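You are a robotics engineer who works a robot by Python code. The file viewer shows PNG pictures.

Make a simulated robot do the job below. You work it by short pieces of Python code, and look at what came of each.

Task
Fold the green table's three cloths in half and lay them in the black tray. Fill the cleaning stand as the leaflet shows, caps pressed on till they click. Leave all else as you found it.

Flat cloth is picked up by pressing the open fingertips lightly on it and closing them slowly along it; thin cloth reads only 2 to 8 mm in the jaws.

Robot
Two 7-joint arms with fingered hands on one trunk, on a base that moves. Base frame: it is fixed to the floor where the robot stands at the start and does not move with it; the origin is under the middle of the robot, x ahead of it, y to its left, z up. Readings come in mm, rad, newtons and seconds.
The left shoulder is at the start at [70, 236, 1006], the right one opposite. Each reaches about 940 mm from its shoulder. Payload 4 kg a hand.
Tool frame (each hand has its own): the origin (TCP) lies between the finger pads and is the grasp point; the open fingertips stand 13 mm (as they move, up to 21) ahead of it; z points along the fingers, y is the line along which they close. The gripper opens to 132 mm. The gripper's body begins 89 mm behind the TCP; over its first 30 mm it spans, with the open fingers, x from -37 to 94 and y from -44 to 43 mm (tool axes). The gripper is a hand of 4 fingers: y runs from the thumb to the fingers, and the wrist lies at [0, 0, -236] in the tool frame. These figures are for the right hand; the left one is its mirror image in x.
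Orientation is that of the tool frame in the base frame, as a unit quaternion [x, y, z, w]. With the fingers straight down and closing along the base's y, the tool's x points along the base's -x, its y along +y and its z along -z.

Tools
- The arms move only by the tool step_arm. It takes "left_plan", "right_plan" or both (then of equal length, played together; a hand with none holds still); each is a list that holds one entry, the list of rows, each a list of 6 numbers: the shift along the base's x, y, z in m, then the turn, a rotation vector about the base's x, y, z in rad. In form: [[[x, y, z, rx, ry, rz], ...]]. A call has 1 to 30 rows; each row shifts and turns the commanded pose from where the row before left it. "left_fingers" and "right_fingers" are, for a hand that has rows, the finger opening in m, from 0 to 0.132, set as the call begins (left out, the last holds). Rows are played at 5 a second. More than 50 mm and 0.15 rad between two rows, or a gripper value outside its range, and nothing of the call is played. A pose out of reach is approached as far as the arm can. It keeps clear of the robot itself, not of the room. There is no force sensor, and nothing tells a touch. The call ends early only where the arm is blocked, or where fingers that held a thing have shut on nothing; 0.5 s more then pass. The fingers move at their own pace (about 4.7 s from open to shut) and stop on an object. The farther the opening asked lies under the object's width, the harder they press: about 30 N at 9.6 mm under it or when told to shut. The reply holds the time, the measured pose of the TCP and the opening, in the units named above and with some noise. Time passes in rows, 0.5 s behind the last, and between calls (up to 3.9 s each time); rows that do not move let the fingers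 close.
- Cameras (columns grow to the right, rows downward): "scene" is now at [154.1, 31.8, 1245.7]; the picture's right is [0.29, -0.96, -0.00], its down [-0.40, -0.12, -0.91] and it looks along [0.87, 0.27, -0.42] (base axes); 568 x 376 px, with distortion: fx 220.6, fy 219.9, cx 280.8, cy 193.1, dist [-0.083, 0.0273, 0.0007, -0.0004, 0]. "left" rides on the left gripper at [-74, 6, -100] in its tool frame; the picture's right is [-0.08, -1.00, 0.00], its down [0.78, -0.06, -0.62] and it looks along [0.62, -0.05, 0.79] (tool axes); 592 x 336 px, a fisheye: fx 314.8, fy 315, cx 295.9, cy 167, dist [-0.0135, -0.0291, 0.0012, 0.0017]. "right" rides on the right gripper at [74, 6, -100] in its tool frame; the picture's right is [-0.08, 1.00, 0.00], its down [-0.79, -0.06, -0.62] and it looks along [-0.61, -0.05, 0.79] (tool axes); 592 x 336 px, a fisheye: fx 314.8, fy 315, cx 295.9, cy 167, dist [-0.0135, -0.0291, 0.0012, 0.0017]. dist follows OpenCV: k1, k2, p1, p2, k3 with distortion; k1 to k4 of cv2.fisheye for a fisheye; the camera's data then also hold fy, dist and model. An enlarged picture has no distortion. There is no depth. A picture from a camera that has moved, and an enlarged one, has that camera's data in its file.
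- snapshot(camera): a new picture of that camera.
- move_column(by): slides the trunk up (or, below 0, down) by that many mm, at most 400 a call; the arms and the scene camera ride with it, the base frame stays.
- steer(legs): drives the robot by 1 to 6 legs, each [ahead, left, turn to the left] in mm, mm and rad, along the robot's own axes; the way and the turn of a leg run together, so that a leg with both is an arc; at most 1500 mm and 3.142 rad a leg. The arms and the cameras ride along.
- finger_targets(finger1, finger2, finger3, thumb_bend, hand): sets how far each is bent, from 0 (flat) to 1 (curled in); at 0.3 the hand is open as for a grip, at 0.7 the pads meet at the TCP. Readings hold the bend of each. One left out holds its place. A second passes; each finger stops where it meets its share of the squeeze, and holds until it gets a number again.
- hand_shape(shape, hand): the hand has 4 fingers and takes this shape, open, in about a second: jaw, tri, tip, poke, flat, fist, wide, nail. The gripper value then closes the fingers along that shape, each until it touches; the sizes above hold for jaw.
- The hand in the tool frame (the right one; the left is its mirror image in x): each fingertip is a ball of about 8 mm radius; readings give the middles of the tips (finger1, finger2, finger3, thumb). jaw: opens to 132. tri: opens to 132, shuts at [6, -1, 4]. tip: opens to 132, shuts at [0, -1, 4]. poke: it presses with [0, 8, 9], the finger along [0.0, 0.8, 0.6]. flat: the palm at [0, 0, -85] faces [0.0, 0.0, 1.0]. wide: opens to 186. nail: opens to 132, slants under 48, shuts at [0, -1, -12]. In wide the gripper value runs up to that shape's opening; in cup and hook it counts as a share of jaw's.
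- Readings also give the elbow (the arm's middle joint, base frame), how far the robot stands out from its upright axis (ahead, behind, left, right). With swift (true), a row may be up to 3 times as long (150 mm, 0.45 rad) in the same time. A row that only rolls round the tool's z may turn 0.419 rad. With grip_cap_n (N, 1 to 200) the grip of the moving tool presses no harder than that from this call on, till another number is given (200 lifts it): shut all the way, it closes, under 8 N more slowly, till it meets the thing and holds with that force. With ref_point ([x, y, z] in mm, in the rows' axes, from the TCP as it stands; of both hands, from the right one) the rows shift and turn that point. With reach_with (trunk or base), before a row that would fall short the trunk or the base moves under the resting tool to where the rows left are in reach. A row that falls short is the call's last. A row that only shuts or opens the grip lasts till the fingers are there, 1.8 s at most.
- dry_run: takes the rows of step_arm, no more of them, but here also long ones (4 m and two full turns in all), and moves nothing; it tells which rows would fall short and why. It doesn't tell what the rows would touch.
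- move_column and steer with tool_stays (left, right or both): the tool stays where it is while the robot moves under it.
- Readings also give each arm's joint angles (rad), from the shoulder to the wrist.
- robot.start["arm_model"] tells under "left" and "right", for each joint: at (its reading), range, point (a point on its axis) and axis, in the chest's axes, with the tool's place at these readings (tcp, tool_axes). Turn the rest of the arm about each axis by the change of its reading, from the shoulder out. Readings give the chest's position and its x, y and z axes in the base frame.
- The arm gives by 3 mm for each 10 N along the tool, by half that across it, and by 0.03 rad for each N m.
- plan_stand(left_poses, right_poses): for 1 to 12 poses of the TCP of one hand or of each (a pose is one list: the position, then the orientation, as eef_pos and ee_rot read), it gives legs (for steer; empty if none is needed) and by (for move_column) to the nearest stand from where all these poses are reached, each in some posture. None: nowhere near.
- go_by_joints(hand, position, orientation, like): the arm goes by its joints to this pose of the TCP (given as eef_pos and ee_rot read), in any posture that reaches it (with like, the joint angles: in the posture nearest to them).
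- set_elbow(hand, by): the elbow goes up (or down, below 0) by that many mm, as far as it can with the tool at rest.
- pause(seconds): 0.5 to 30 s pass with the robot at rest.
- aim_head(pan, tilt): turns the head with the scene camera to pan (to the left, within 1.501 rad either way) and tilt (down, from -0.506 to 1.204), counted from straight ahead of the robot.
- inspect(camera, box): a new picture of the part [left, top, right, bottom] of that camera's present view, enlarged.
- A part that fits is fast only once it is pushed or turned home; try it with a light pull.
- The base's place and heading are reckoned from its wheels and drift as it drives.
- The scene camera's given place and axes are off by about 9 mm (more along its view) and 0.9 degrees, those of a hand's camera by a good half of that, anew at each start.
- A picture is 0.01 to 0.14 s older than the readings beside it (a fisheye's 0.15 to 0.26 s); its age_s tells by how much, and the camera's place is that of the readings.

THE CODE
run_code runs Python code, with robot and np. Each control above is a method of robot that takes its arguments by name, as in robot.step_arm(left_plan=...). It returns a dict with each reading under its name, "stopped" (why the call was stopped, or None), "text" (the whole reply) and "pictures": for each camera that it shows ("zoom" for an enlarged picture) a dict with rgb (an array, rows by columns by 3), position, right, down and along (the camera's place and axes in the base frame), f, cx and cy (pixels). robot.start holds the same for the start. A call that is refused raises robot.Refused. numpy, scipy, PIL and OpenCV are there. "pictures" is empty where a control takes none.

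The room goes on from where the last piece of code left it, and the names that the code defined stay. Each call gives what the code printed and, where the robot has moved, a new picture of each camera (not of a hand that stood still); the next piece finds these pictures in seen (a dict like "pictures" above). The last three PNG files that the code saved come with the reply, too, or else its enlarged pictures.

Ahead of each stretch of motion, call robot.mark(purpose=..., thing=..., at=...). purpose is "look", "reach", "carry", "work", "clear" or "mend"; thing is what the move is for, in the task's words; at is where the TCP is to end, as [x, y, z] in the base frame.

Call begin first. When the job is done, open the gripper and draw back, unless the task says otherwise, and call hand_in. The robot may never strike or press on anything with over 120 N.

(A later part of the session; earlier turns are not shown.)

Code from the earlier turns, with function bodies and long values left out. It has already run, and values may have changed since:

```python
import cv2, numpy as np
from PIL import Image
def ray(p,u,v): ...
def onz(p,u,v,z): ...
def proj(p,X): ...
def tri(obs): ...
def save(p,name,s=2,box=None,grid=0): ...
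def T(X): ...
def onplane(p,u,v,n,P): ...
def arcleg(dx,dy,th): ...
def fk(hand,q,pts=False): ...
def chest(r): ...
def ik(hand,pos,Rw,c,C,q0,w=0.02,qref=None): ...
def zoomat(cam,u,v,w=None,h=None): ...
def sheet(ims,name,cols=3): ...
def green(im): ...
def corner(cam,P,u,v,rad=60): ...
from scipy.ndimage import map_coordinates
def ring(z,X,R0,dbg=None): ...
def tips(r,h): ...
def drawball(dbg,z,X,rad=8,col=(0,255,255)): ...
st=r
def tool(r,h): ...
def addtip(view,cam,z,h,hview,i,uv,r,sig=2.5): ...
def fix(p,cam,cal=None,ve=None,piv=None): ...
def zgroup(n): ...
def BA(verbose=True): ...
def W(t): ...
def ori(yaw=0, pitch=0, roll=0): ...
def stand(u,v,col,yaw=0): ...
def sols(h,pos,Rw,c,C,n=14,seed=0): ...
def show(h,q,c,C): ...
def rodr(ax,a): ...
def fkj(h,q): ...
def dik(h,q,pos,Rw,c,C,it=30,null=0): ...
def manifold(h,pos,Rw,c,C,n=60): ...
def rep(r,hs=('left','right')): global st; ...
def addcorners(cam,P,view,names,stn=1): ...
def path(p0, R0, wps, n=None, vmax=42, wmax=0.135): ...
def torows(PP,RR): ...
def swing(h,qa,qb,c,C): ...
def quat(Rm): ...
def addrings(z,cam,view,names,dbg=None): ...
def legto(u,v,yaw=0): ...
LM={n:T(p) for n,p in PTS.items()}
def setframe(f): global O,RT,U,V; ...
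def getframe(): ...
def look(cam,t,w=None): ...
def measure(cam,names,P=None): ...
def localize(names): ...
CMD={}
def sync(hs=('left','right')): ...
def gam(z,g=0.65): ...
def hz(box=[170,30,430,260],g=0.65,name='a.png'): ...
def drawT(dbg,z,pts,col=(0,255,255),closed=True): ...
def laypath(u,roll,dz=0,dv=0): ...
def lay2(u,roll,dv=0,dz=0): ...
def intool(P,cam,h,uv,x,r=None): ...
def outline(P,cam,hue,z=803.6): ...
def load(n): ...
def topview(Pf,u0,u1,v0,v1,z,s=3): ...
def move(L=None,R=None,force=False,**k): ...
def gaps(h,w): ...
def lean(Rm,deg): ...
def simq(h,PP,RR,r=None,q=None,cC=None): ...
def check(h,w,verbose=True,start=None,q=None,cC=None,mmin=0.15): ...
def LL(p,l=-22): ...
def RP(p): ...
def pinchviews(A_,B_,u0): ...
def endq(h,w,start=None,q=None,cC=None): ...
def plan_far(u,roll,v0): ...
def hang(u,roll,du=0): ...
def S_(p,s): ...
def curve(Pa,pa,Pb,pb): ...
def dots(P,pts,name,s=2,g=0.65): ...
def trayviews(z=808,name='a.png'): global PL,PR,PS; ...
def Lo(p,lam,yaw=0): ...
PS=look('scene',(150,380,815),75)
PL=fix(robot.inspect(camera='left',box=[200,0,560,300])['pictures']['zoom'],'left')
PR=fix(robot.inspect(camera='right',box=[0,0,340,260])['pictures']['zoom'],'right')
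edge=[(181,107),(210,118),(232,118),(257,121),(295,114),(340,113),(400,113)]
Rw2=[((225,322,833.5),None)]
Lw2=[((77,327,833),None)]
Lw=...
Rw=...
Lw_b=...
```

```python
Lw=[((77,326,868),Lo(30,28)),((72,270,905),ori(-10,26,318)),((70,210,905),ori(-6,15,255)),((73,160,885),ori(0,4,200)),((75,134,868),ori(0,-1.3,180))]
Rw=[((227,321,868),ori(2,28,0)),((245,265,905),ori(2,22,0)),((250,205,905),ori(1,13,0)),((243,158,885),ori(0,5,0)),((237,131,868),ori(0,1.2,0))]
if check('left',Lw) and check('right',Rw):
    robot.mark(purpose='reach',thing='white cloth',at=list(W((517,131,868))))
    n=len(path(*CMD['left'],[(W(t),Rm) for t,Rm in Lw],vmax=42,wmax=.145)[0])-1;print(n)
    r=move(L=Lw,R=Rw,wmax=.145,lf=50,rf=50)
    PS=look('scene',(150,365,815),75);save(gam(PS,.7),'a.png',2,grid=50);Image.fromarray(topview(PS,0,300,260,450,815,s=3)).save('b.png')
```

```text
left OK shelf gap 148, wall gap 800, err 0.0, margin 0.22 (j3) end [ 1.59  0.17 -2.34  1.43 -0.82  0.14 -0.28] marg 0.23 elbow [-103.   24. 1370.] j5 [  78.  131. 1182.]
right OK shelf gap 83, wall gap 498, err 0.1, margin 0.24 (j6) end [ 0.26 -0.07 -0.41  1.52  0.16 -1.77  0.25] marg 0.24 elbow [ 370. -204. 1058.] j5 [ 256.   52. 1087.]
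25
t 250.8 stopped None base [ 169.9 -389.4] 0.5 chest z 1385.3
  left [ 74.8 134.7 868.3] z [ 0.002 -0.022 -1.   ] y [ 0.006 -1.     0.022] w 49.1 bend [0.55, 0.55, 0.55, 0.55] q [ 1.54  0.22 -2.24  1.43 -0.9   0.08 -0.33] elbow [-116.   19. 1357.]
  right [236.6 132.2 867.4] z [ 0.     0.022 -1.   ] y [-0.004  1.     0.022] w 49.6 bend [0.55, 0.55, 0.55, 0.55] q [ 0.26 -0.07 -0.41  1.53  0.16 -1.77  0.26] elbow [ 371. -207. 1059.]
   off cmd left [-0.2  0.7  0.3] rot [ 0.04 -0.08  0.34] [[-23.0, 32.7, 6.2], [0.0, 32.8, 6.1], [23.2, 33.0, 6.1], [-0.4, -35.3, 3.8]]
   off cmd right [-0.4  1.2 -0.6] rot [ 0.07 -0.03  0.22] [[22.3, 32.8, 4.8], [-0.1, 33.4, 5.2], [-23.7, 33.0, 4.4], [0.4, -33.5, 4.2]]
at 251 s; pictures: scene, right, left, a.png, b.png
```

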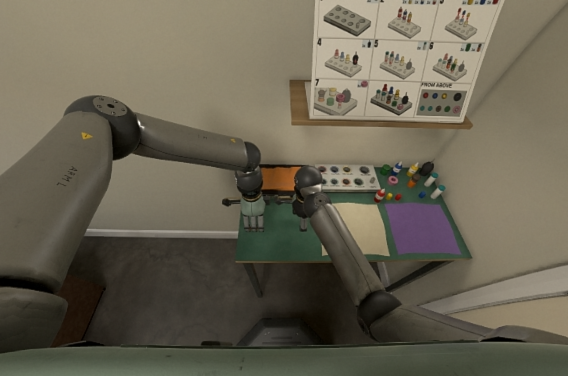

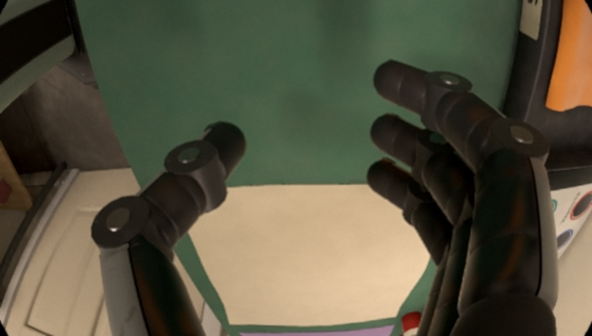

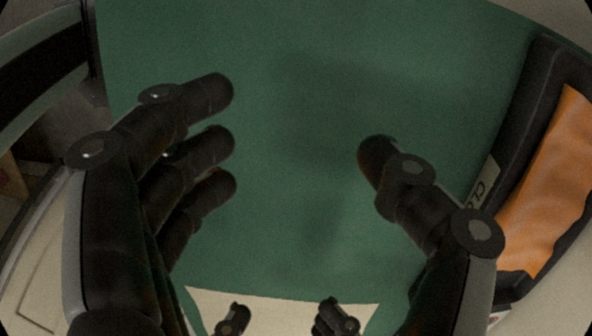

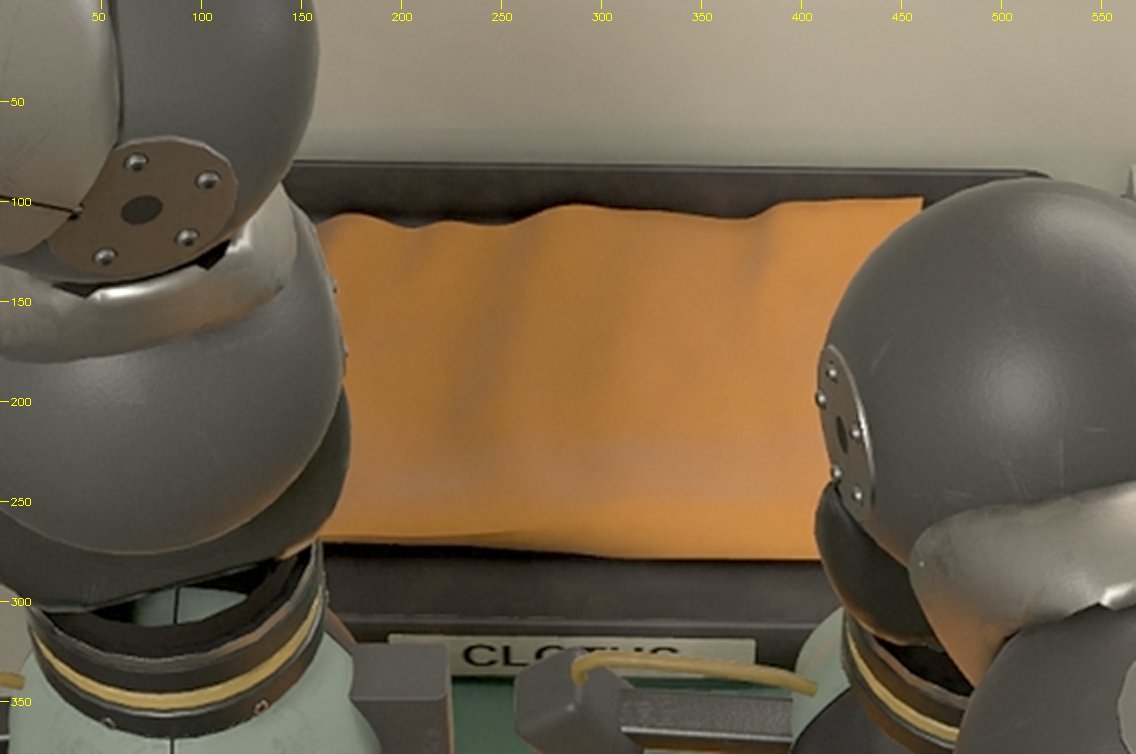

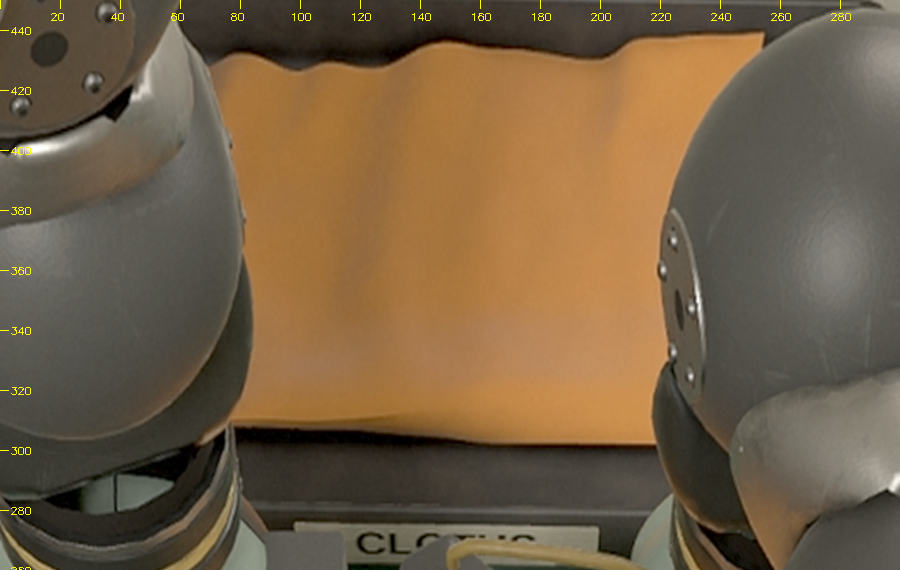

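```python
leg=legto(451,-389,0);print(leg,st['stands out'])
robot.mark(purpose='reach',thing='white cloth',at=list(W((517,131,868))))
r=robot.steer(legs=[leg]);rep(r);sync()
print(LM)
```

```text
[-0.8585955199179205, -281.10825364508264, -0.009164365982827771] [600.0, 290.0, 370.0, 300.0]
t 252.9 stopped None base [ 454.  -394.4] 0.2 chest z 1385.5
  left [356.  133.5 868.2] z [ 0.003 -0.022 -1.   ] y [-0.    -1.     0.022] w 49.1 bend [0.55, 0.55, 0.55, 0.55] q [ 1.54  0.22 -2.24  1.43 -0.9   0.08 -0.33] elbow [ 166.   19. 1357.]
  right [517.7 129.9 867.5] z [ 0.003  0.02  -1.   ] y [0.002 1.    0.02 ] w 49.6 bend [0.55, 0.55, 0.55, 0.55] q [ 0.26 -0.07 -0.41  1.53  0.16 -1.77  0.26] elbow [ 652. -210. 1059.]
{'alc': array([345.307, 406.573, 833.12 ]), 'blo': array([538.535, 403.999, 833.12 ]), 'bru': array([442.433, 336.127, 833.12 ]), 'deg': array([457.512, 406.406, 833.12 ]), 'gla': array([401.422, 406.456, 833.12 ]), 'o_fr': array([283.14 , 237.558, 803.535]), 'o_nl': array([ 28.676,  19.826, 803.599]), 'o_nr': array([276.308,  15.291, 803.549]), 'p_fl': array([595.759, 241.548, 803.548]), 'p_fr': array([842.93 , 236.148, 803.65 ]), 'p_nl': array([588.693,  19.859, 803.516]), 'p_nr': array([835.06 ,  14.794, 803.549]), 'pol': array([496.356, 336.016, 833.12 ]), 'sw1': array([342.324, 336.238, 833.12 ]), 'sw2': array([390.386, 336.122, 833.12 ]), 'w_fl': array([315.554, 242.122, 803.721]), 'w_fr': array([563.442, 237.112, 803.655]), 'w_nl': array([308.949,  19.577, 803.617]), 'w_nr': array([556.516,  15.427, 803.855]), 'o_fl': array([ 36.792, 242.479, 803.617])}
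at 253 s; pictures: scene, right, left
```

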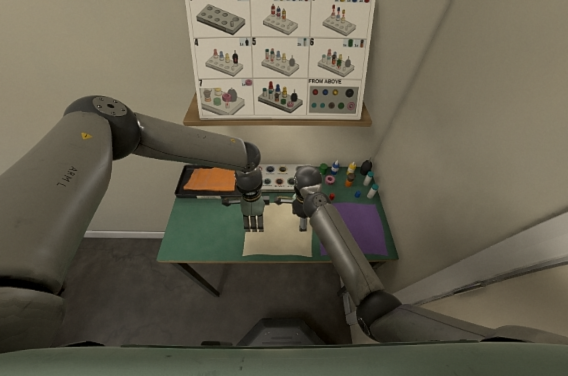

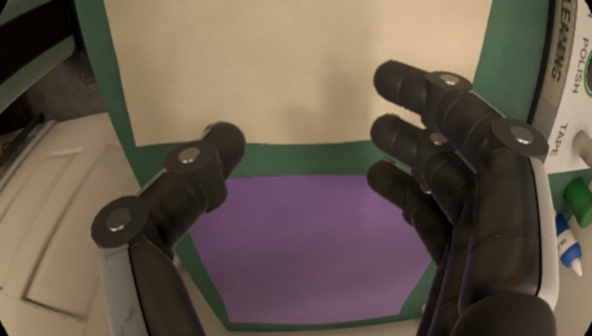

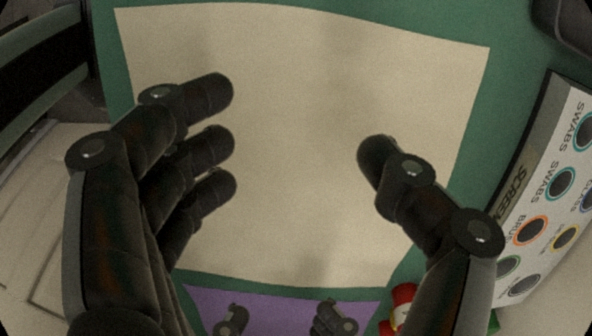

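```python
localize(['gla','deg','bru','w_nl','w_nr','p_fr','p_nr']);rep(robot.snapshot(camera='scene') if False else st)
PS=look('scene',(150,365,815),80);save(gam(PS,.7),'a.png',1.8)
A_=[robot.snapshot(camera=c)['pictures'][c] for c in ('left','right')]
sheet([topview(fix(A_[0],'left'),290,440,0,260,803.6,s=3),topview(fix(A_[1],'right'),440,590,0,260,803.6,s=3)],'b.png',2)
def edges(Pf,u,v0,v1,z=803.6):
    out=[]
    for vv in (v0,v1):
        t=np.arange(vv-14,vv+14,0.25);val=0
        for du in (-3,0,3):
            uv=proj(Pf,np.array([W((u+du,x,z)) for x in t]));im=Pf['rgb'].astype(float);val=val+np.array([map_coordinates(im[...,c],[uv[:,1],uv[:,0]],order=1) for c in range(3)]).T
        from scipy.ndimage import gaussian_filter1d as gf
        gr=np.linalg.norm(gf(val,3,axis=0,order=1),axis=1);out.append(t[gr.argmax()])
    return np.round(out,1),round(np.mean(out),1)
for u in (325,340,355): print('L',u,edges(fix(A_[0],'left'),u,20,241))
for u in (500,517,535): print('R',u,edges(fix(A_[1],'right'),u,17,238))
```

```text
frame change [-3.644 -2.117] 0.15817658997187253 {'gla': [0.0, -0.2], 'deg': [-0.1, -0.2], 'bru': [-0.0, -0.2], 'w_nl': [0.2, 0.7], 'w_nr': [-0.4, 0.1], 'p_fr': [-0.1, -0.1], 'p_nr': [0.4, 0.1]}
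t 252.9 stopped None base [ 456.2 -393. ] 0.1 chest z 1385.5
  left [359.7 135.1 868.2] z [ 0.003 -0.022 -1.   ] y [-0.003 -1.     0.022] w 49.1 bend [0.55, 0.55, 0.55, 0.55] q [ 1.54  0.22 -2.24  1.43 -0.9   0.08 -0.33] elbow [ 170.   22. 1357.]
  right [521.4 131.1 867.5] z [ 0.003  0.02  -1.   ] y [0.005 1.    0.02 ] w 49.6 bend [0.55, 0.55, 0.55, 0.55] q [ 0.26 -0.07 -0.41  1.53  0.16 -1.77  0.26] elbow [ 655. -209. 1059.]
L 325 (array([ 26.8, 245.8]), np.float64(136.2))
L 340 (array([ 28.8, 245.8]), np.float64(137.2))
L 355 (array([ 30.2, 245.8]), np.float64(138.0))
R 500 (array([ 22. , 241.2]), np.float64(131.6))
R 517 (array([ 19.5, 239. ]), np.float64(129.2))
R 535 (array([ 17.2, 241. ]), np.float64(129.1))
at 253 s; pictures: a.png, b.png
```

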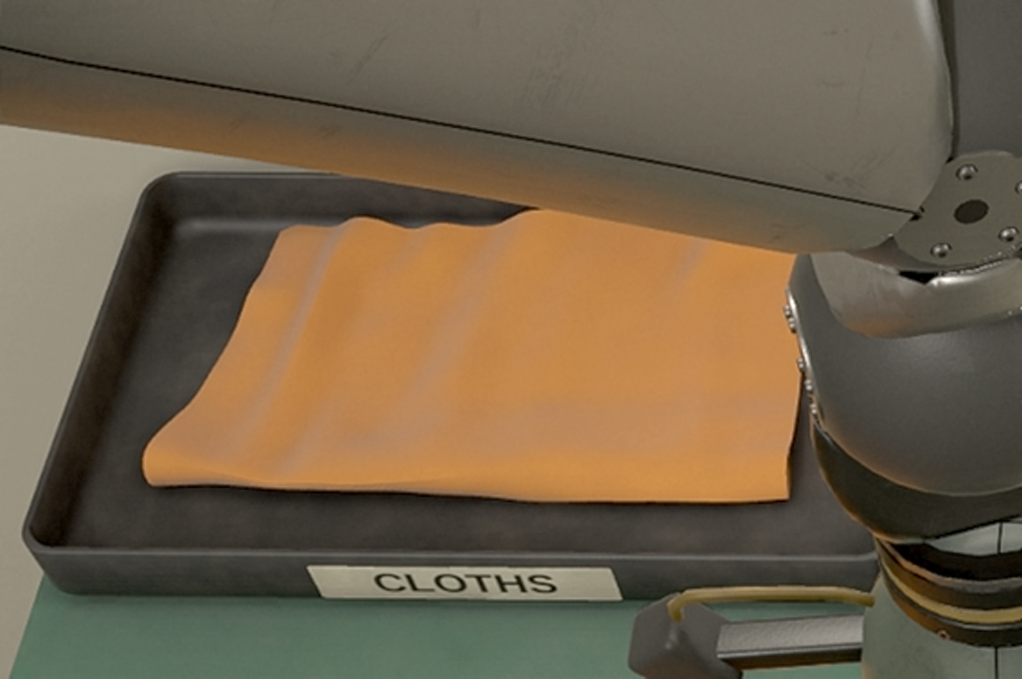

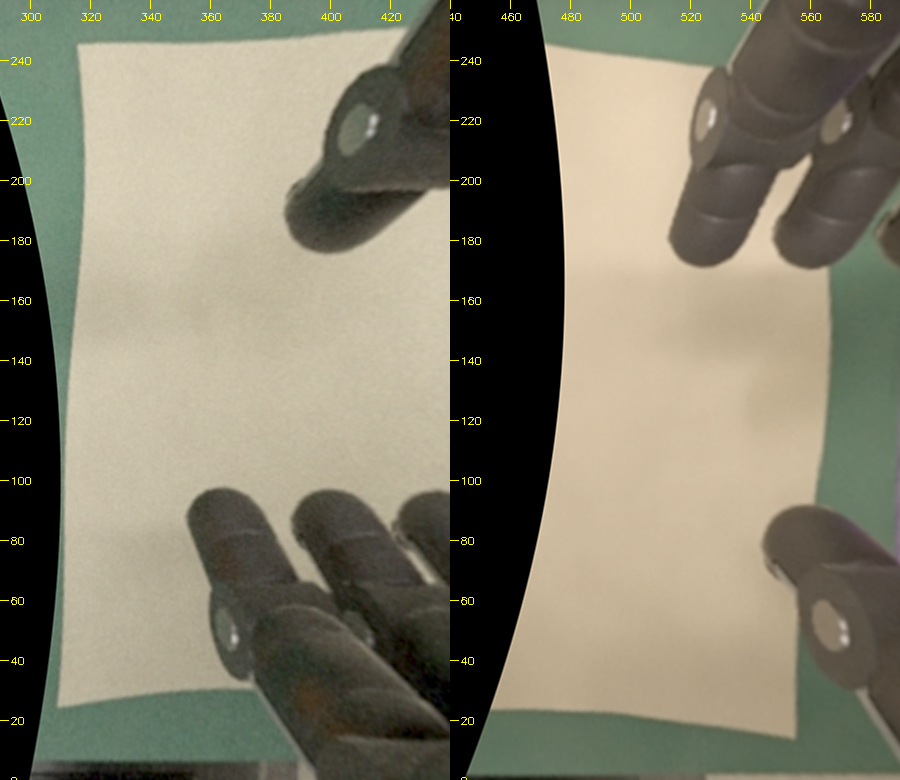

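```python
sync()
robot.mark(purpose='reach',thing='white cloth',at=list(W((519,130,815.8))))
r=move(L=[((356,136,832),ori(0,-1.5,180)),((356,136,815.6),None)],R=[((519,130,832),ori(0,1,0)),((519,130,815.6),None)],n=6,post=1)
A_=[robot.snapshot(camera=c)['pictures'][c] for c in ('left','right')]
```

```text
t 254.7 stopped None base [ 456.6 -393.1] 0.1 chest z 1385.5
  left [358.1 136.5 817.4] z [-0.001 -0.018 -1.   ] y [-0.003 -1.     0.018] w 49.1 bend [0.55, 0.55, 0.55, 0.55] q [ 1.41  0.2  -2.22  1.28 -0.89  0.04 -0.42] elbow [ 177.   16. 1312.]
  right [520.4 129.7 817.1] z [ 0.001  0.02  -1.   ] y [0.005 1.    0.02 ] w 50.0 bend [0.55, 0.55, 0.55, 0.55] q [ 0.24 -0.08 -0.39  1.4   0.16 -1.63  0.25] elbow [ 649. -213. 1058.]
   off cmd left [2.1 0.5 1.8] rot [ 0.46  0.04 -0.16] [[-23.0, 32.7, 6.2], [0.0, 32.8, 6.1], [23.2, 33.0, 6.1], [-0.4, -33.9, 2.9]]
   off cmd right [ 1.4 -0.3  1.5] rot [ 0.15 -0.04 -0.28] [[22.3, 32.8, 4.8], [-0.1, 33.4, 5.2], [-23.7, 33.0, 4.4], [-0.3, -33.7, 2.3]]
at 255 s; pictures: scene, right, left
```

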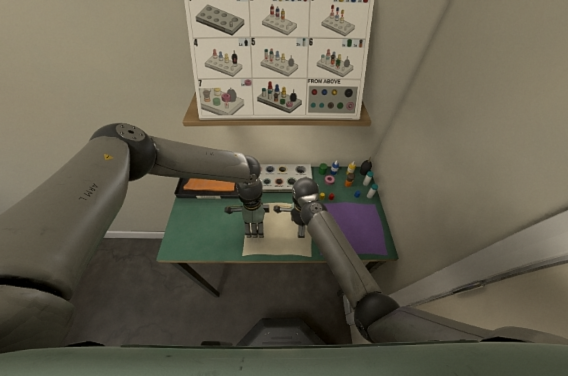

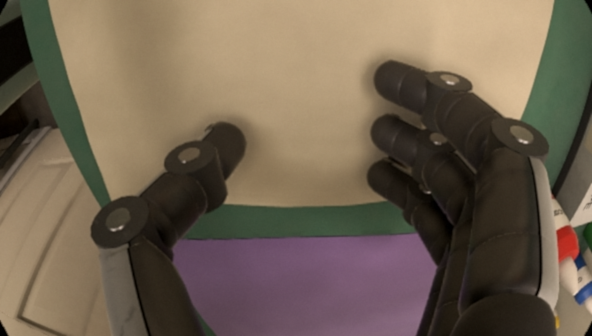

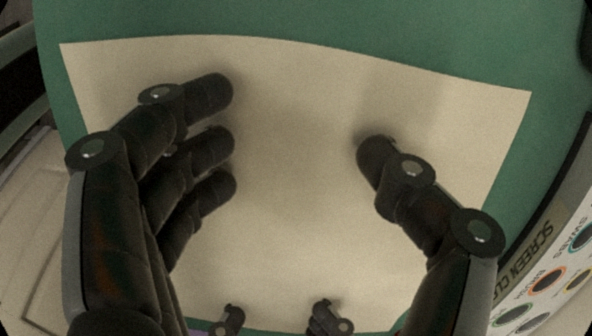

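```python
r=move(L=[((356,136,815.6),None)],R=[((519,130,815.6),None)],n=1,post=10,lf=0,rf=0,cap=7)
B_=[robot.snapshot(camera=c)['pictures'][c] for c in ('left','right')]
hz([130,0,470,300]);pinchviews(A_,B_,290)
```

```text
t 259.1 stopped stopped in row 1 (left hand): the held thing left the tool; the commanded pose is now the measured one base [ 456.6 -393. ] 0.1 chest z 1385.3
  left [357.8 137.3 817.8] z [-0.001 -0.02  -1.   ] y [-0.001 -1.     0.02 ] w 1.7 bend [0.74, 0.74, 0.74, 0.65] q [ 1.41  0.2  -2.21  1.28 -0.89  0.04 -0.42] elbow [ 177.   16. 1312.]
  right [520.7 129.5 816.6] z [ 0.001  0.02  -1.   ] y [0.005 1.    0.02 ] w 5.2 bend [0.75, 0.74, 0.74, 0.62] q [ 0.24 -0.08 -0.4   1.4   0.16 -1.63  0.25] elbow [ 650. -214. 1057.]
   ['stopped in row 1 (left hand): the held thing left the tool; the commanded pose is now the measured one']
   off cmd left [1.8 1.3 2.2] rot [ 0.35  0.04 -0.05] [[-23.2, -3.1, 3.7], [0.1, -2.1, 3.7], [23.3, -3.4, 3.3], [-0.6, -16.0, 1.5]]
   off cmd right [ 1.7 -0.5  1. ] rot [ 0.15 -0.04 -0.28] [[23.7, -3.9, 4.2], [0.3, -1.5, 4.3], [-23.2, -3.7, 4.4], [0.0, -20.1, 1.6]]
at 259 s; pictures: scene, right, left, a.png, b.png
```

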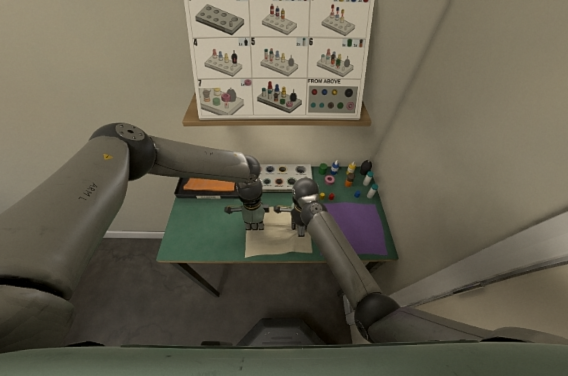

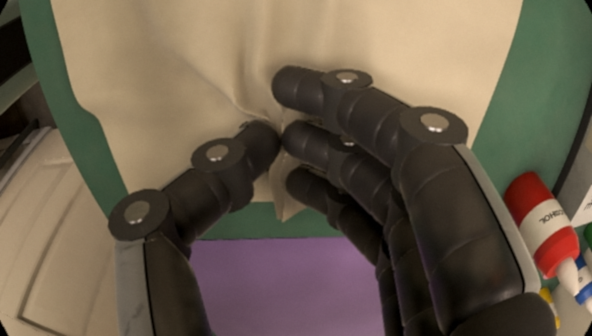

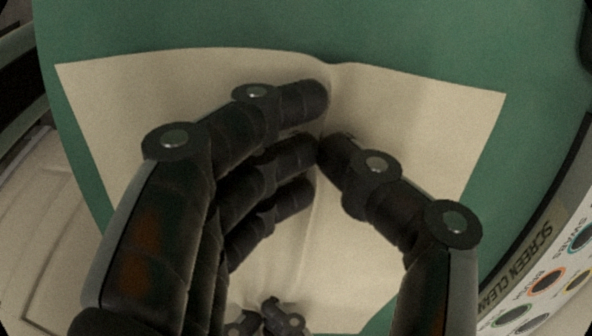

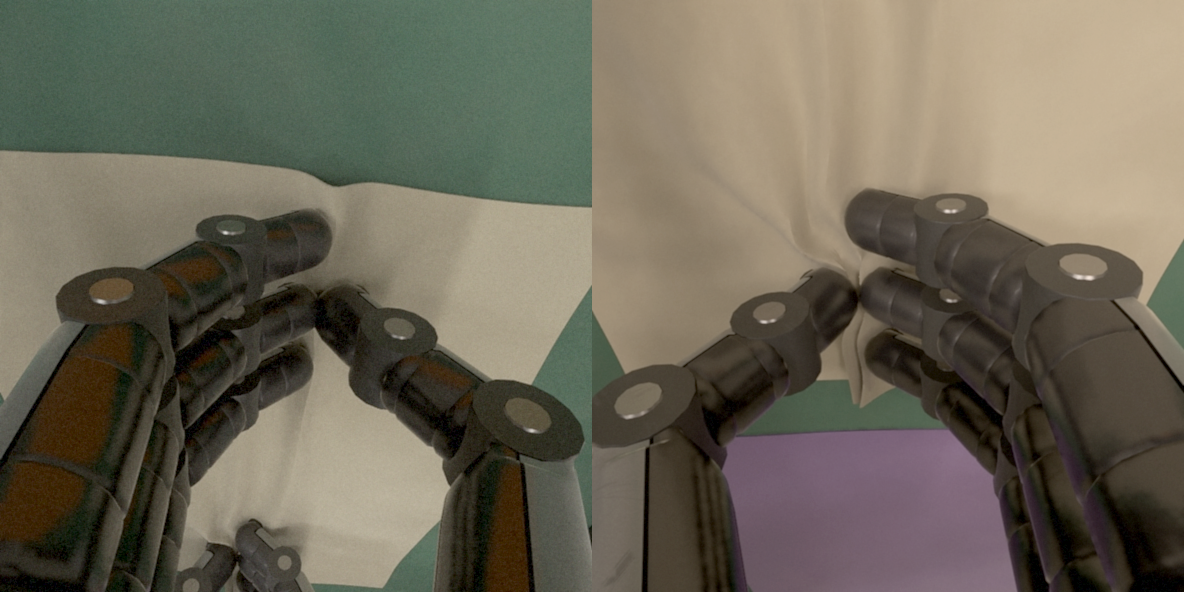

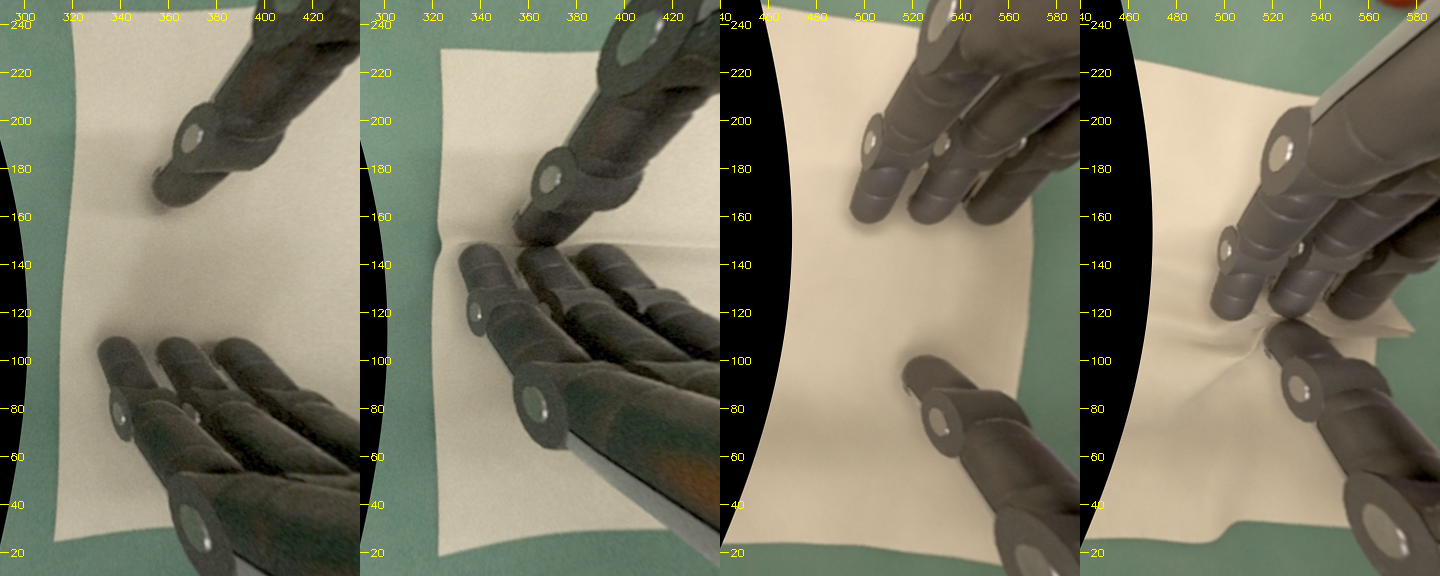

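```python
robot.mark(purpose='mend',thing='white cloth',at=list(W((360,126,815))))
r=move(L=[((359,136,828),ori(0,-0.5,180)),((361,128,829),ori(0,0,180)),((362,126.5,824),None)],n=8,lf=50,cap=200)
A_=[robot.snapshot(camera=c)['pictures'][c] for c in ('left','right')]
for u in (335,348,362): print('L',u,edges(fix(A_[0],'left'),u,24,229))
Image.fromarray(topview(fix(A_[0],'left'),290,440,0,260,803.6,s=3)).save('b.png')
print(robot.snapshot(camera='right')['right_width'])
```

```text
t 261.0 stopped None base [ 456.6 -393. ] 0.1 chest z 1384.9
  left [362.1 126.5 823.6] z [ 0.002 -0.006 -1.   ] y [-0.003 -1.     0.006] w 49.4 bend [0.55, 0.55, 0.55, 0.55] q [ 1.39  0.24 -2.14  1.35 -0.94 -0.04 -0.42] elbow [ 165.   13. 1307.]
   off cmd left [ 0.1 -0.  -0.4] rot [-0.34 -0.14 -0.16] [[-22.7, 33.2, 5.2], [0.0, 33.1, 6.0], [22.5, 33.3, 5.5], [0.2, -34.4, 3.5]]
L 335 (array([ 21.8, 228.8]), np.float64(125.2))
L 348 (array([ 24.8, 228. ]), np.float64(126.4))
L 362 (array([ 27.2, 227.5]), np.float64(127.4))
Traceback (most recent call last):
  File "code157", line 6, in <module>
    print(robot.snapshot(camera='right')['right_width'])
          ~~~~~~~~~~~~~~~~~~~~~~~~~~~~~~^^^^^^^^^^^^^^^
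KeyError: 'right_width'
at 261 s; pictures: scene, left, b.png
```

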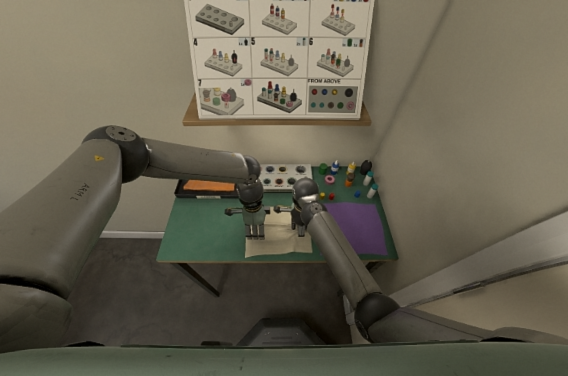

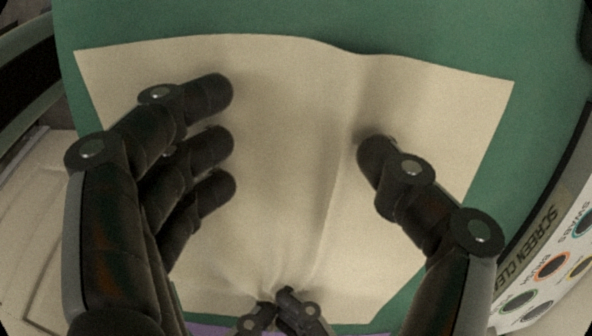

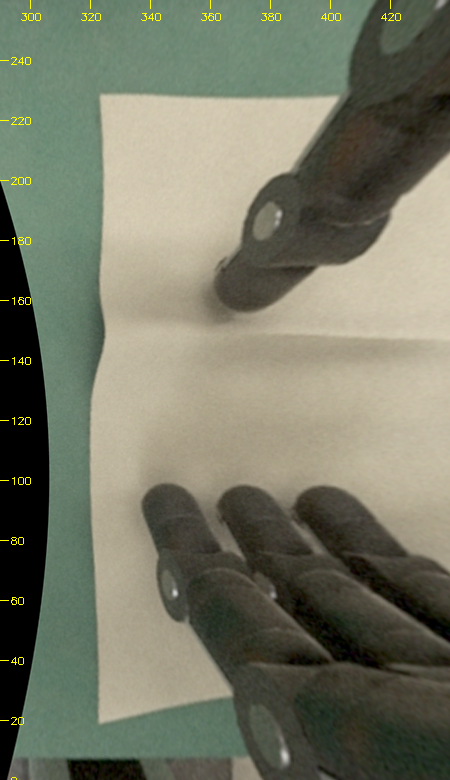

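```python
r=move(L=[((361.5,126.5,815),None)],n=3)
A_=[robot.snapshot(camera=c)['pictures'][c] for c in ('left','right')]
r=move(L=[((361.5,126.5,815),None)],n=1,post=10,lf=0,cap=7)
B_=[robot.snapshot(camera=c)['pictures'][c] for c in ('left','right')]
hz([130,0,470,300]);pinchviews(A_,B_,290);rep(r)
```

```text
t 261.8 stopped None base [ 456.6 -393. ] 0.1 chest z 1385.0
  left [361.7 126.3 817.2] z [ 0.002  0.    -1.   ] y [-0.001 -1.    -0.   ] w 49.8 bend [0.55, 0.55, 0.55, 0.55] q [ 1.38  0.23 -2.14  1.33 -0.93 -0.05 -0.43] elbow [ 166.   12. 1303.]
   off cmd left [ 0.2 -0.2  2.2] rot [ 0.01 -0.11 -0.05] [[-22.7, 33.2, 5.2], [0.2, 32.4, 4.9], [22.5, 33.3, 5.5], [0.2, -34.4, 3.5]]
t 266.7 stopped None base [ 456.6 -393.1] 0.1 chest z 1384.8
  left [361.9 124.6 816.7] z [-0.004 -0.004 -1.   ] y [ 0.001 -1.     0.004] w 10.1 bend [0.61, 0.71, 0.74, 0.66] q [ 1.38  0.23 -2.14  1.33 -0.93 -0.04 -0.43] elbow [ 167.   12. 1302.]
   off cmd left [ 0.4 -1.9  1.7] rot [-0.24  0.21  0.06] [[-22.6, 23.5, 4.8], [-0.3, 7.3, 4.1], [22.7, -3.1, 4.1], [-0.3, -12.3, 2.7]]
t 266.7 stopped None base [ 456.6 -393.1] 0.1 chest z 1384.8
  left [361.9 124.6 816.7] z [-0.004 -0.004 -1.   ] y [ 0.001 -1.     0.004] w 10.1 bend [0.61, 0.71, 0.74, 0.66] q [ 1.38  0.23 -2.14  1.33 -0.93 -0.04 -0.43] elbow [ 167.   12. 1302.]
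  right [520.9 129.1 816.6] z [ 0.001  0.02  -1.   ] y [0.005 1.    0.02 ] w 5.9 bend [0.75, 0.74, 0.74, 0.62] q [ 0.24 -0.08 -0.4   1.4   0.16 -1.63  0.25] elbow [ 650. -214. 1057.]
at 267 s; pictures: scene, left, a.png, b.png
```

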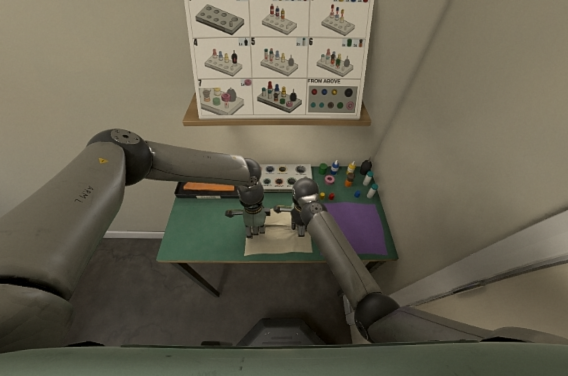

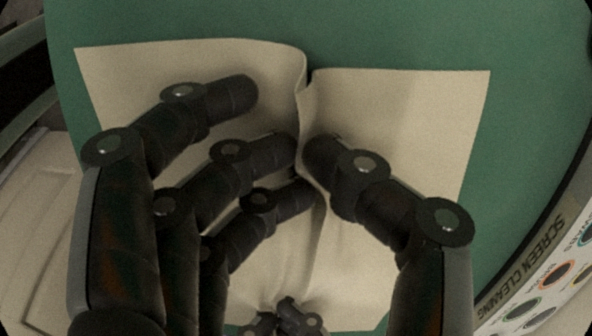

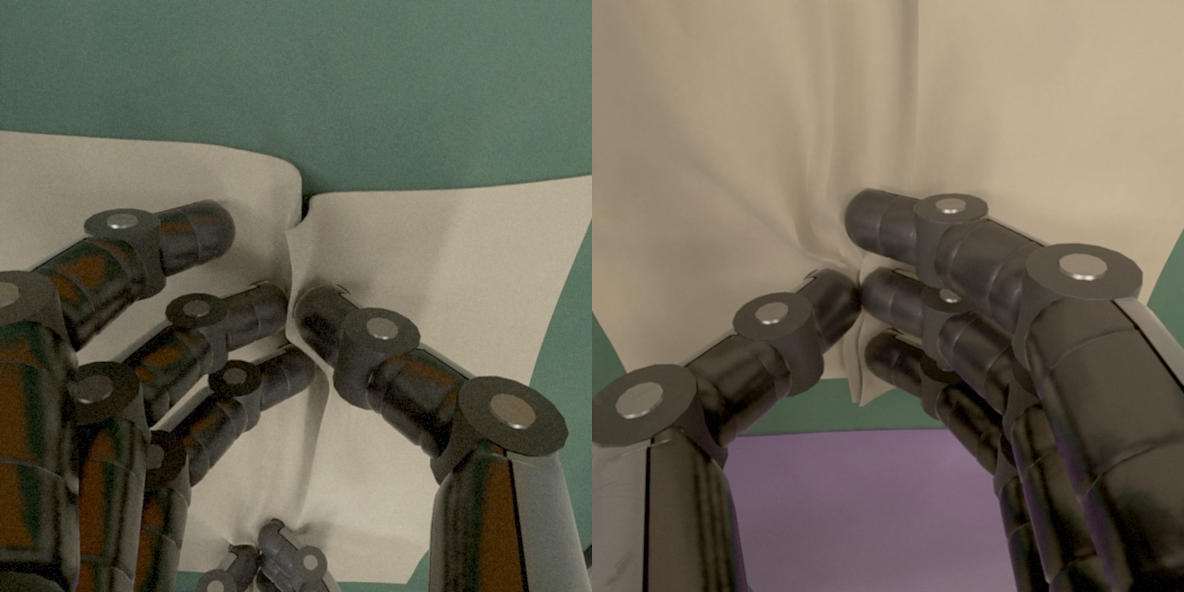

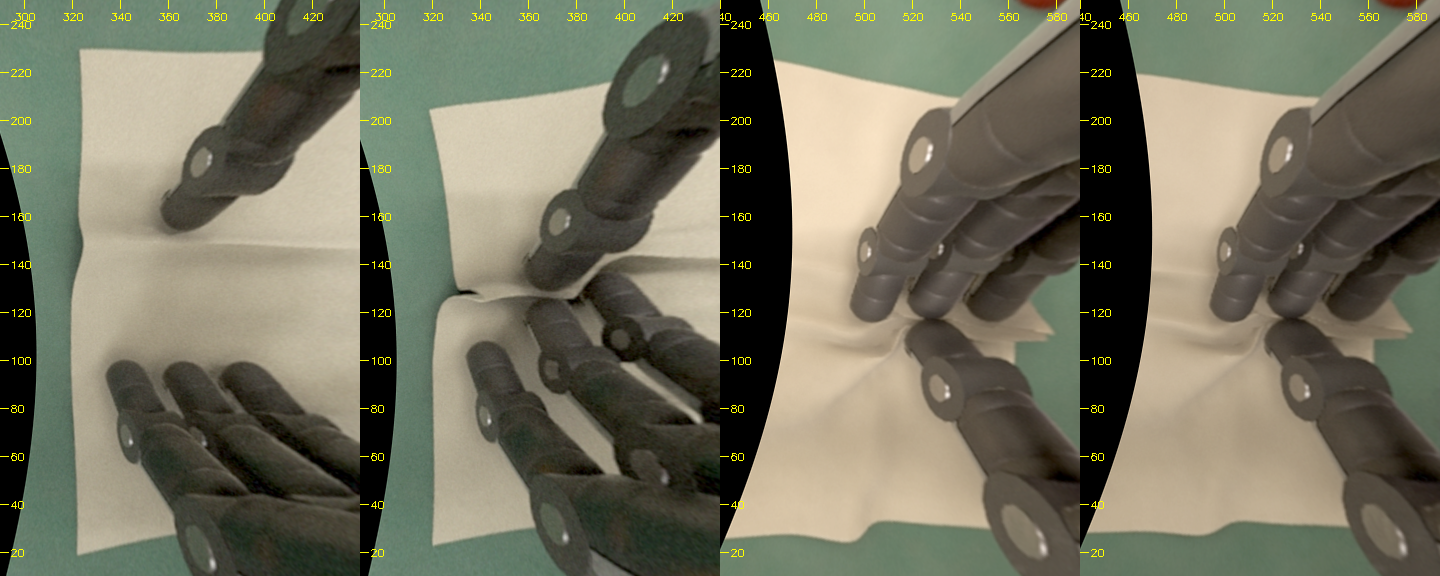

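```python
robot.mark(purpose='mend',thing='white cloth',at=list(W((361.5,119.5,815.7))))
Rl=lean(ori(0,-0.3,180),0.8)
r=move(L=[((361.5,126,819.5),Rl)],n=1,pre=1,post=2,lf=22,cap=200)
r=move(L=[((361.5,120,820),None),((361.5,119.5,815.6),None)],n=3)
A_=[robot.snapshot(camera=c)['pictures'][c] for c in ('left','right')]
for u in (335,348,362): print('L',u,edges(fix(A_[0],'left'),u,26,208))
hz([130,0,470,300])
```

```text
t 269.1 stopped None base [ 456.6 -393. ] 0.1 chest z 1384.8
  left [361.9 126.3 819.3] z [-0.01  -0.007 -1.   ] y [-0.001 -1.     0.007] w 22.5 bend [0.64, 0.63, 0.63, 0.63] q [ 1.38  0.22 -2.14  1.33 -0.95 -0.04 -0.42] elbow [ 169.   12. 1304.]
   off cmd left [ 0.4  0.3 -0.2] rot [-0.08 -0.25 -0.05] [[-22.7, 18.7, 4.9], [0.8, 19.1, 5.3], [23.3, 19.1, 5.4], [0.6, -21.4, 4.0]]
t 269.9 stopped None base [ 456.6 -393.1] 0.1 chest z 1384.9
  left [361.8 120.  817.3] z [-0.01  -0.003 -1.   ] y [ 0.001 -1.     0.003] w 22.7 bend [0.63, 0.63, 0.63, 0.63] q [ 1.38  0.23 -2.14  1.35 -0.94 -0.06 -0.41] elbow [ 166.   12. 1302.]
   off cmd left [0.3 0.5 1.7] rot [ 0.15 -0.24  0.06] [[-22.7, 18.7, 4.9], [0.8, 19.1, 5.3], [23.3, 19.1, 5.4], [0.6, -21.4, 4.0]]
L 335 (array([ 28.8, 209. ]), np.float64(118.9))
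L 348 (array([ 31. , 210.5]), np.float64(120.8))
L 362 (array([ 32.8, 212. ]), np.float64(122.4))
at 270 s; pictures: scene, left, a.png
```

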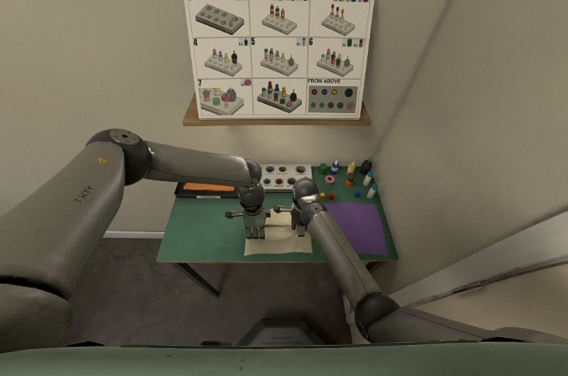

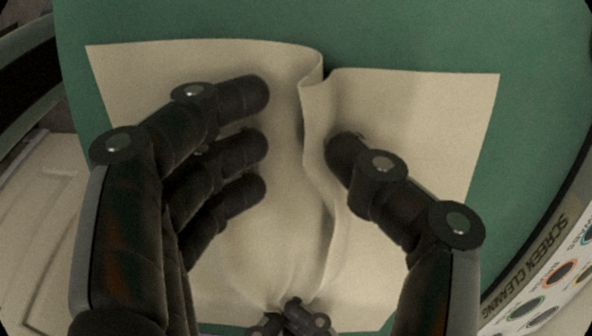

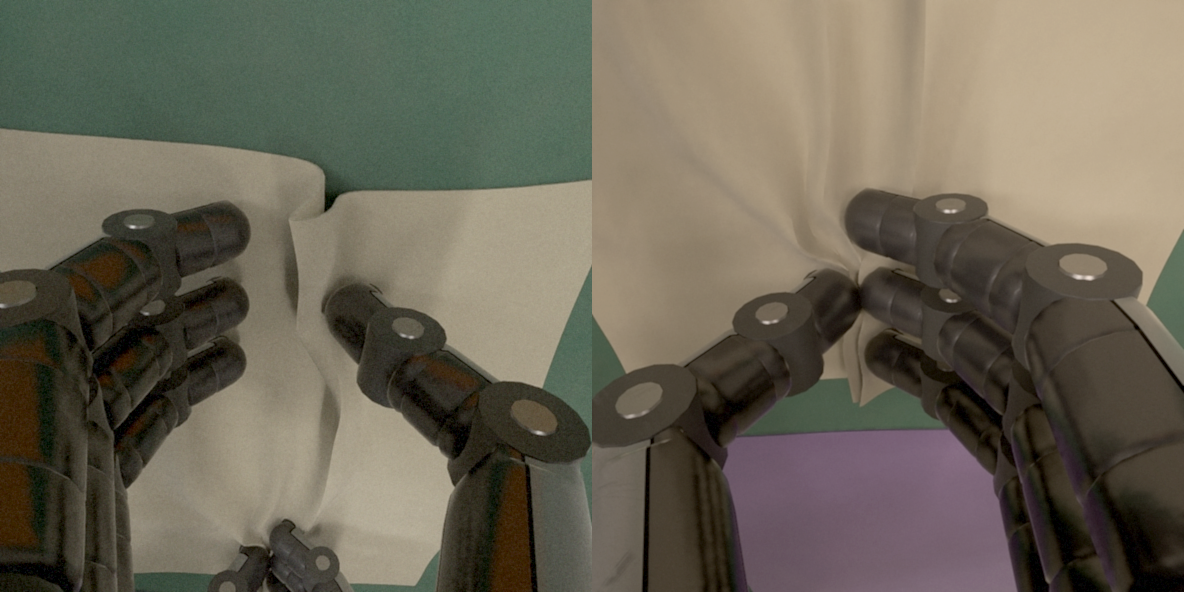

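```python
r=move(L=[((361.5,119.5,815.7),None)],n=1,post=2,lf=0,cap=10)
B_=[robot.snapshot(camera=c)['pictures'][c] for c in ('left','right')]
for u in (335,348,362): print('L',u,edges(fix(B_[0],'left'),u,36,203))
hz([130,0,470,300]);pinchviews(A_,B_,290)
```

```text
t 272.7 stopped None base [ 456.6 -393. ] 0.1 chest z 1384.8
  left [361.8 120.  816.4] z [-0.01  -0.005 -1.   ] y [-0.001 -1.     0.005] w 2.1 bend [0.75, 0.72, 0.74, 0.65] q [ 1.38  0.23 -2.14  1.35 -0.94 -0.06 -0.41] elbow [ 167.   12. 1302.]
   off cmd left [0.3 0.5 0.7] rot [ 0.03 -0.24 -0.05] [[-23.0, -4.4, 2.9], [-0.3, 2.2, 5.0], [22.8, -1.1, 2.8], [0.3, -14.6, 2.0]]
L 335 (array([ 31.2, 204. ]), np.float64(117.6))
L 348 (array([ 33.2, 205.5]), np.float64(119.4))
L 362 (array([ 34.5, 207.2]), np.float64(120.9))
at 273 s; pictures: scene, left, a.png, b.png
```

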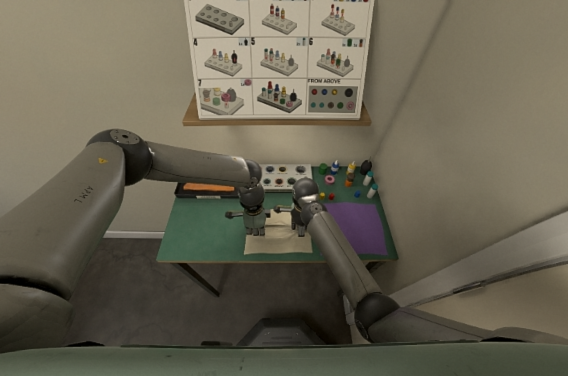

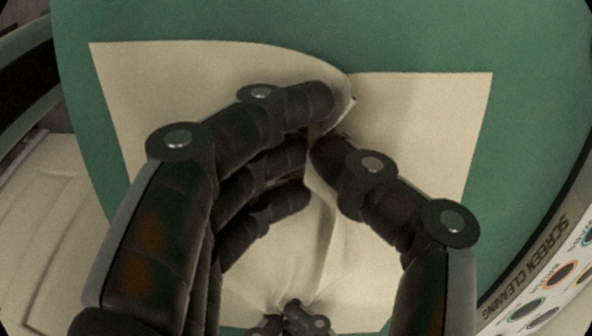

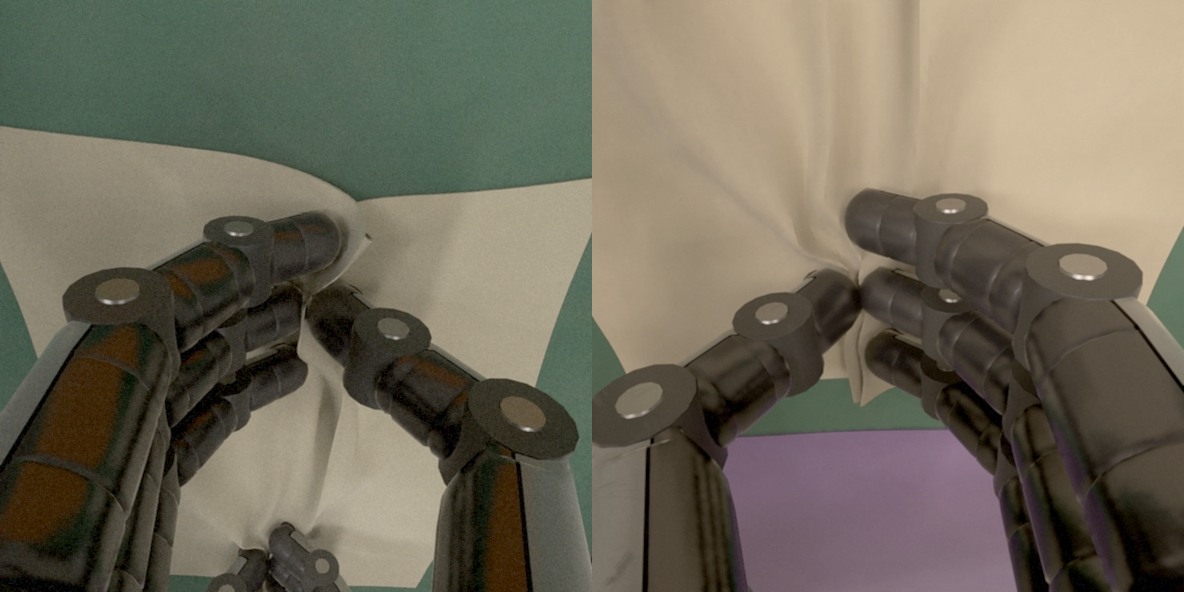

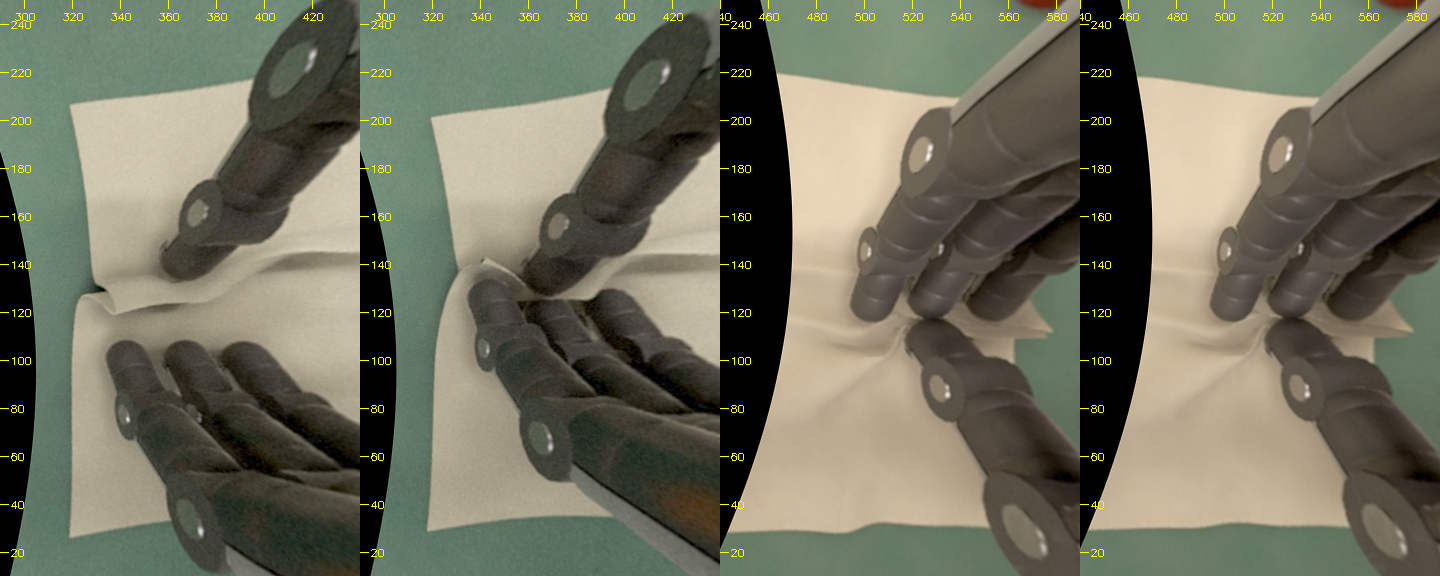

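```python
Lw=[((361,122,850),ori(0,2,180)),((360,135,905),ori(0,12,180)),((360,165,945),ori(0,24,180))]
Rw=[((521,127,850),ori(0,3,0)),((521,141,905),ori(0,13,0)),((521,172,945),ori(0,24,0))]
if check('left',Lw) and check('right',Rw):
    robot.mark(purpose='carry',thing='white cloth',at=list(W((521,172,945))))
    r=move(L=Lw,R=Rw,vmax=22,wmax=.09,post=1,cap=7)
    hz([60,0,480,336]);PS=look('scene',(440,160,880),120);save(gam(PS,.8),'b.png',1.8)
```

```text
left OK shelf gap 115, wall gap 513, err 0.0, margin 0.42 (j3) end [ 1.6   0.38 -2.11  1.8  -0.97 -0.49 -0.2 ] marg 0.46 elbow [ 117.   11. 1381.] j5 [ 353.   74. 1239.]
right OK shelf gap 152, wall gap 164, err 0.0, margin 0.30 (j6) end [ 0.26  0.12 -0.61  1.8   0.21 -1.6   0.41] marg 0.40 elbow [ 714. -208. 1057.] j5 [ 552.   11. 1129.]
t 274.6 stopped stopped in row 8 (right hand): the held thing left the tool; the commanded pose is now the measured one base [ 456.6 -393.1] 0.1 chest z 1382.6
  left [360.3 161.4 941.4] z [ 0.004  0.386 -0.923] y [-0.003 -0.923 -0.386] w 1.1 bend [0.75, 0.72, 0.74, 0.66] q [ 1.61  0.38 -2.11  1.81 -0.97 -0.48 -0.2 ] elbow [ 116.   10. 1380.]
  right [521.3 168.3 941.5] z [ 0.002  0.381 -0.924] y [0.001 0.924 0.381] w 0.0 bend [0.72, 0.71, 0.72, 0.7] q [ 0.26  0.11 -0.6   1.81  0.2  -1.63  0.4 ] elbow [ 711. -210. 1054.]
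   ['stopped in row 8 (right hand): the held thing left the tool; the commanded pose is now the measured one']
   off cmd left [ 0.3 -3.6 -3.6] rot [-1.32 -0.17 -0.24] [[-23.4, -3.7, 3.3], [-0.3, 2.2, 5.0], [22.9, -1.9, 2.7], [0.3, -14.6, 2.0]]
   off cmd right [ 0.3 -3.7 -3.5] rot [-1.58 -0.1  -0.1 ] [[22.9, 4.8, 4.9], [-0.2, 5.8, 5.8], [-23.3, 4.4, 4.9], [-0.6, -9.7, 4.2]]
at 275 s; pictures: scene, right, left, a.png, b.png
```

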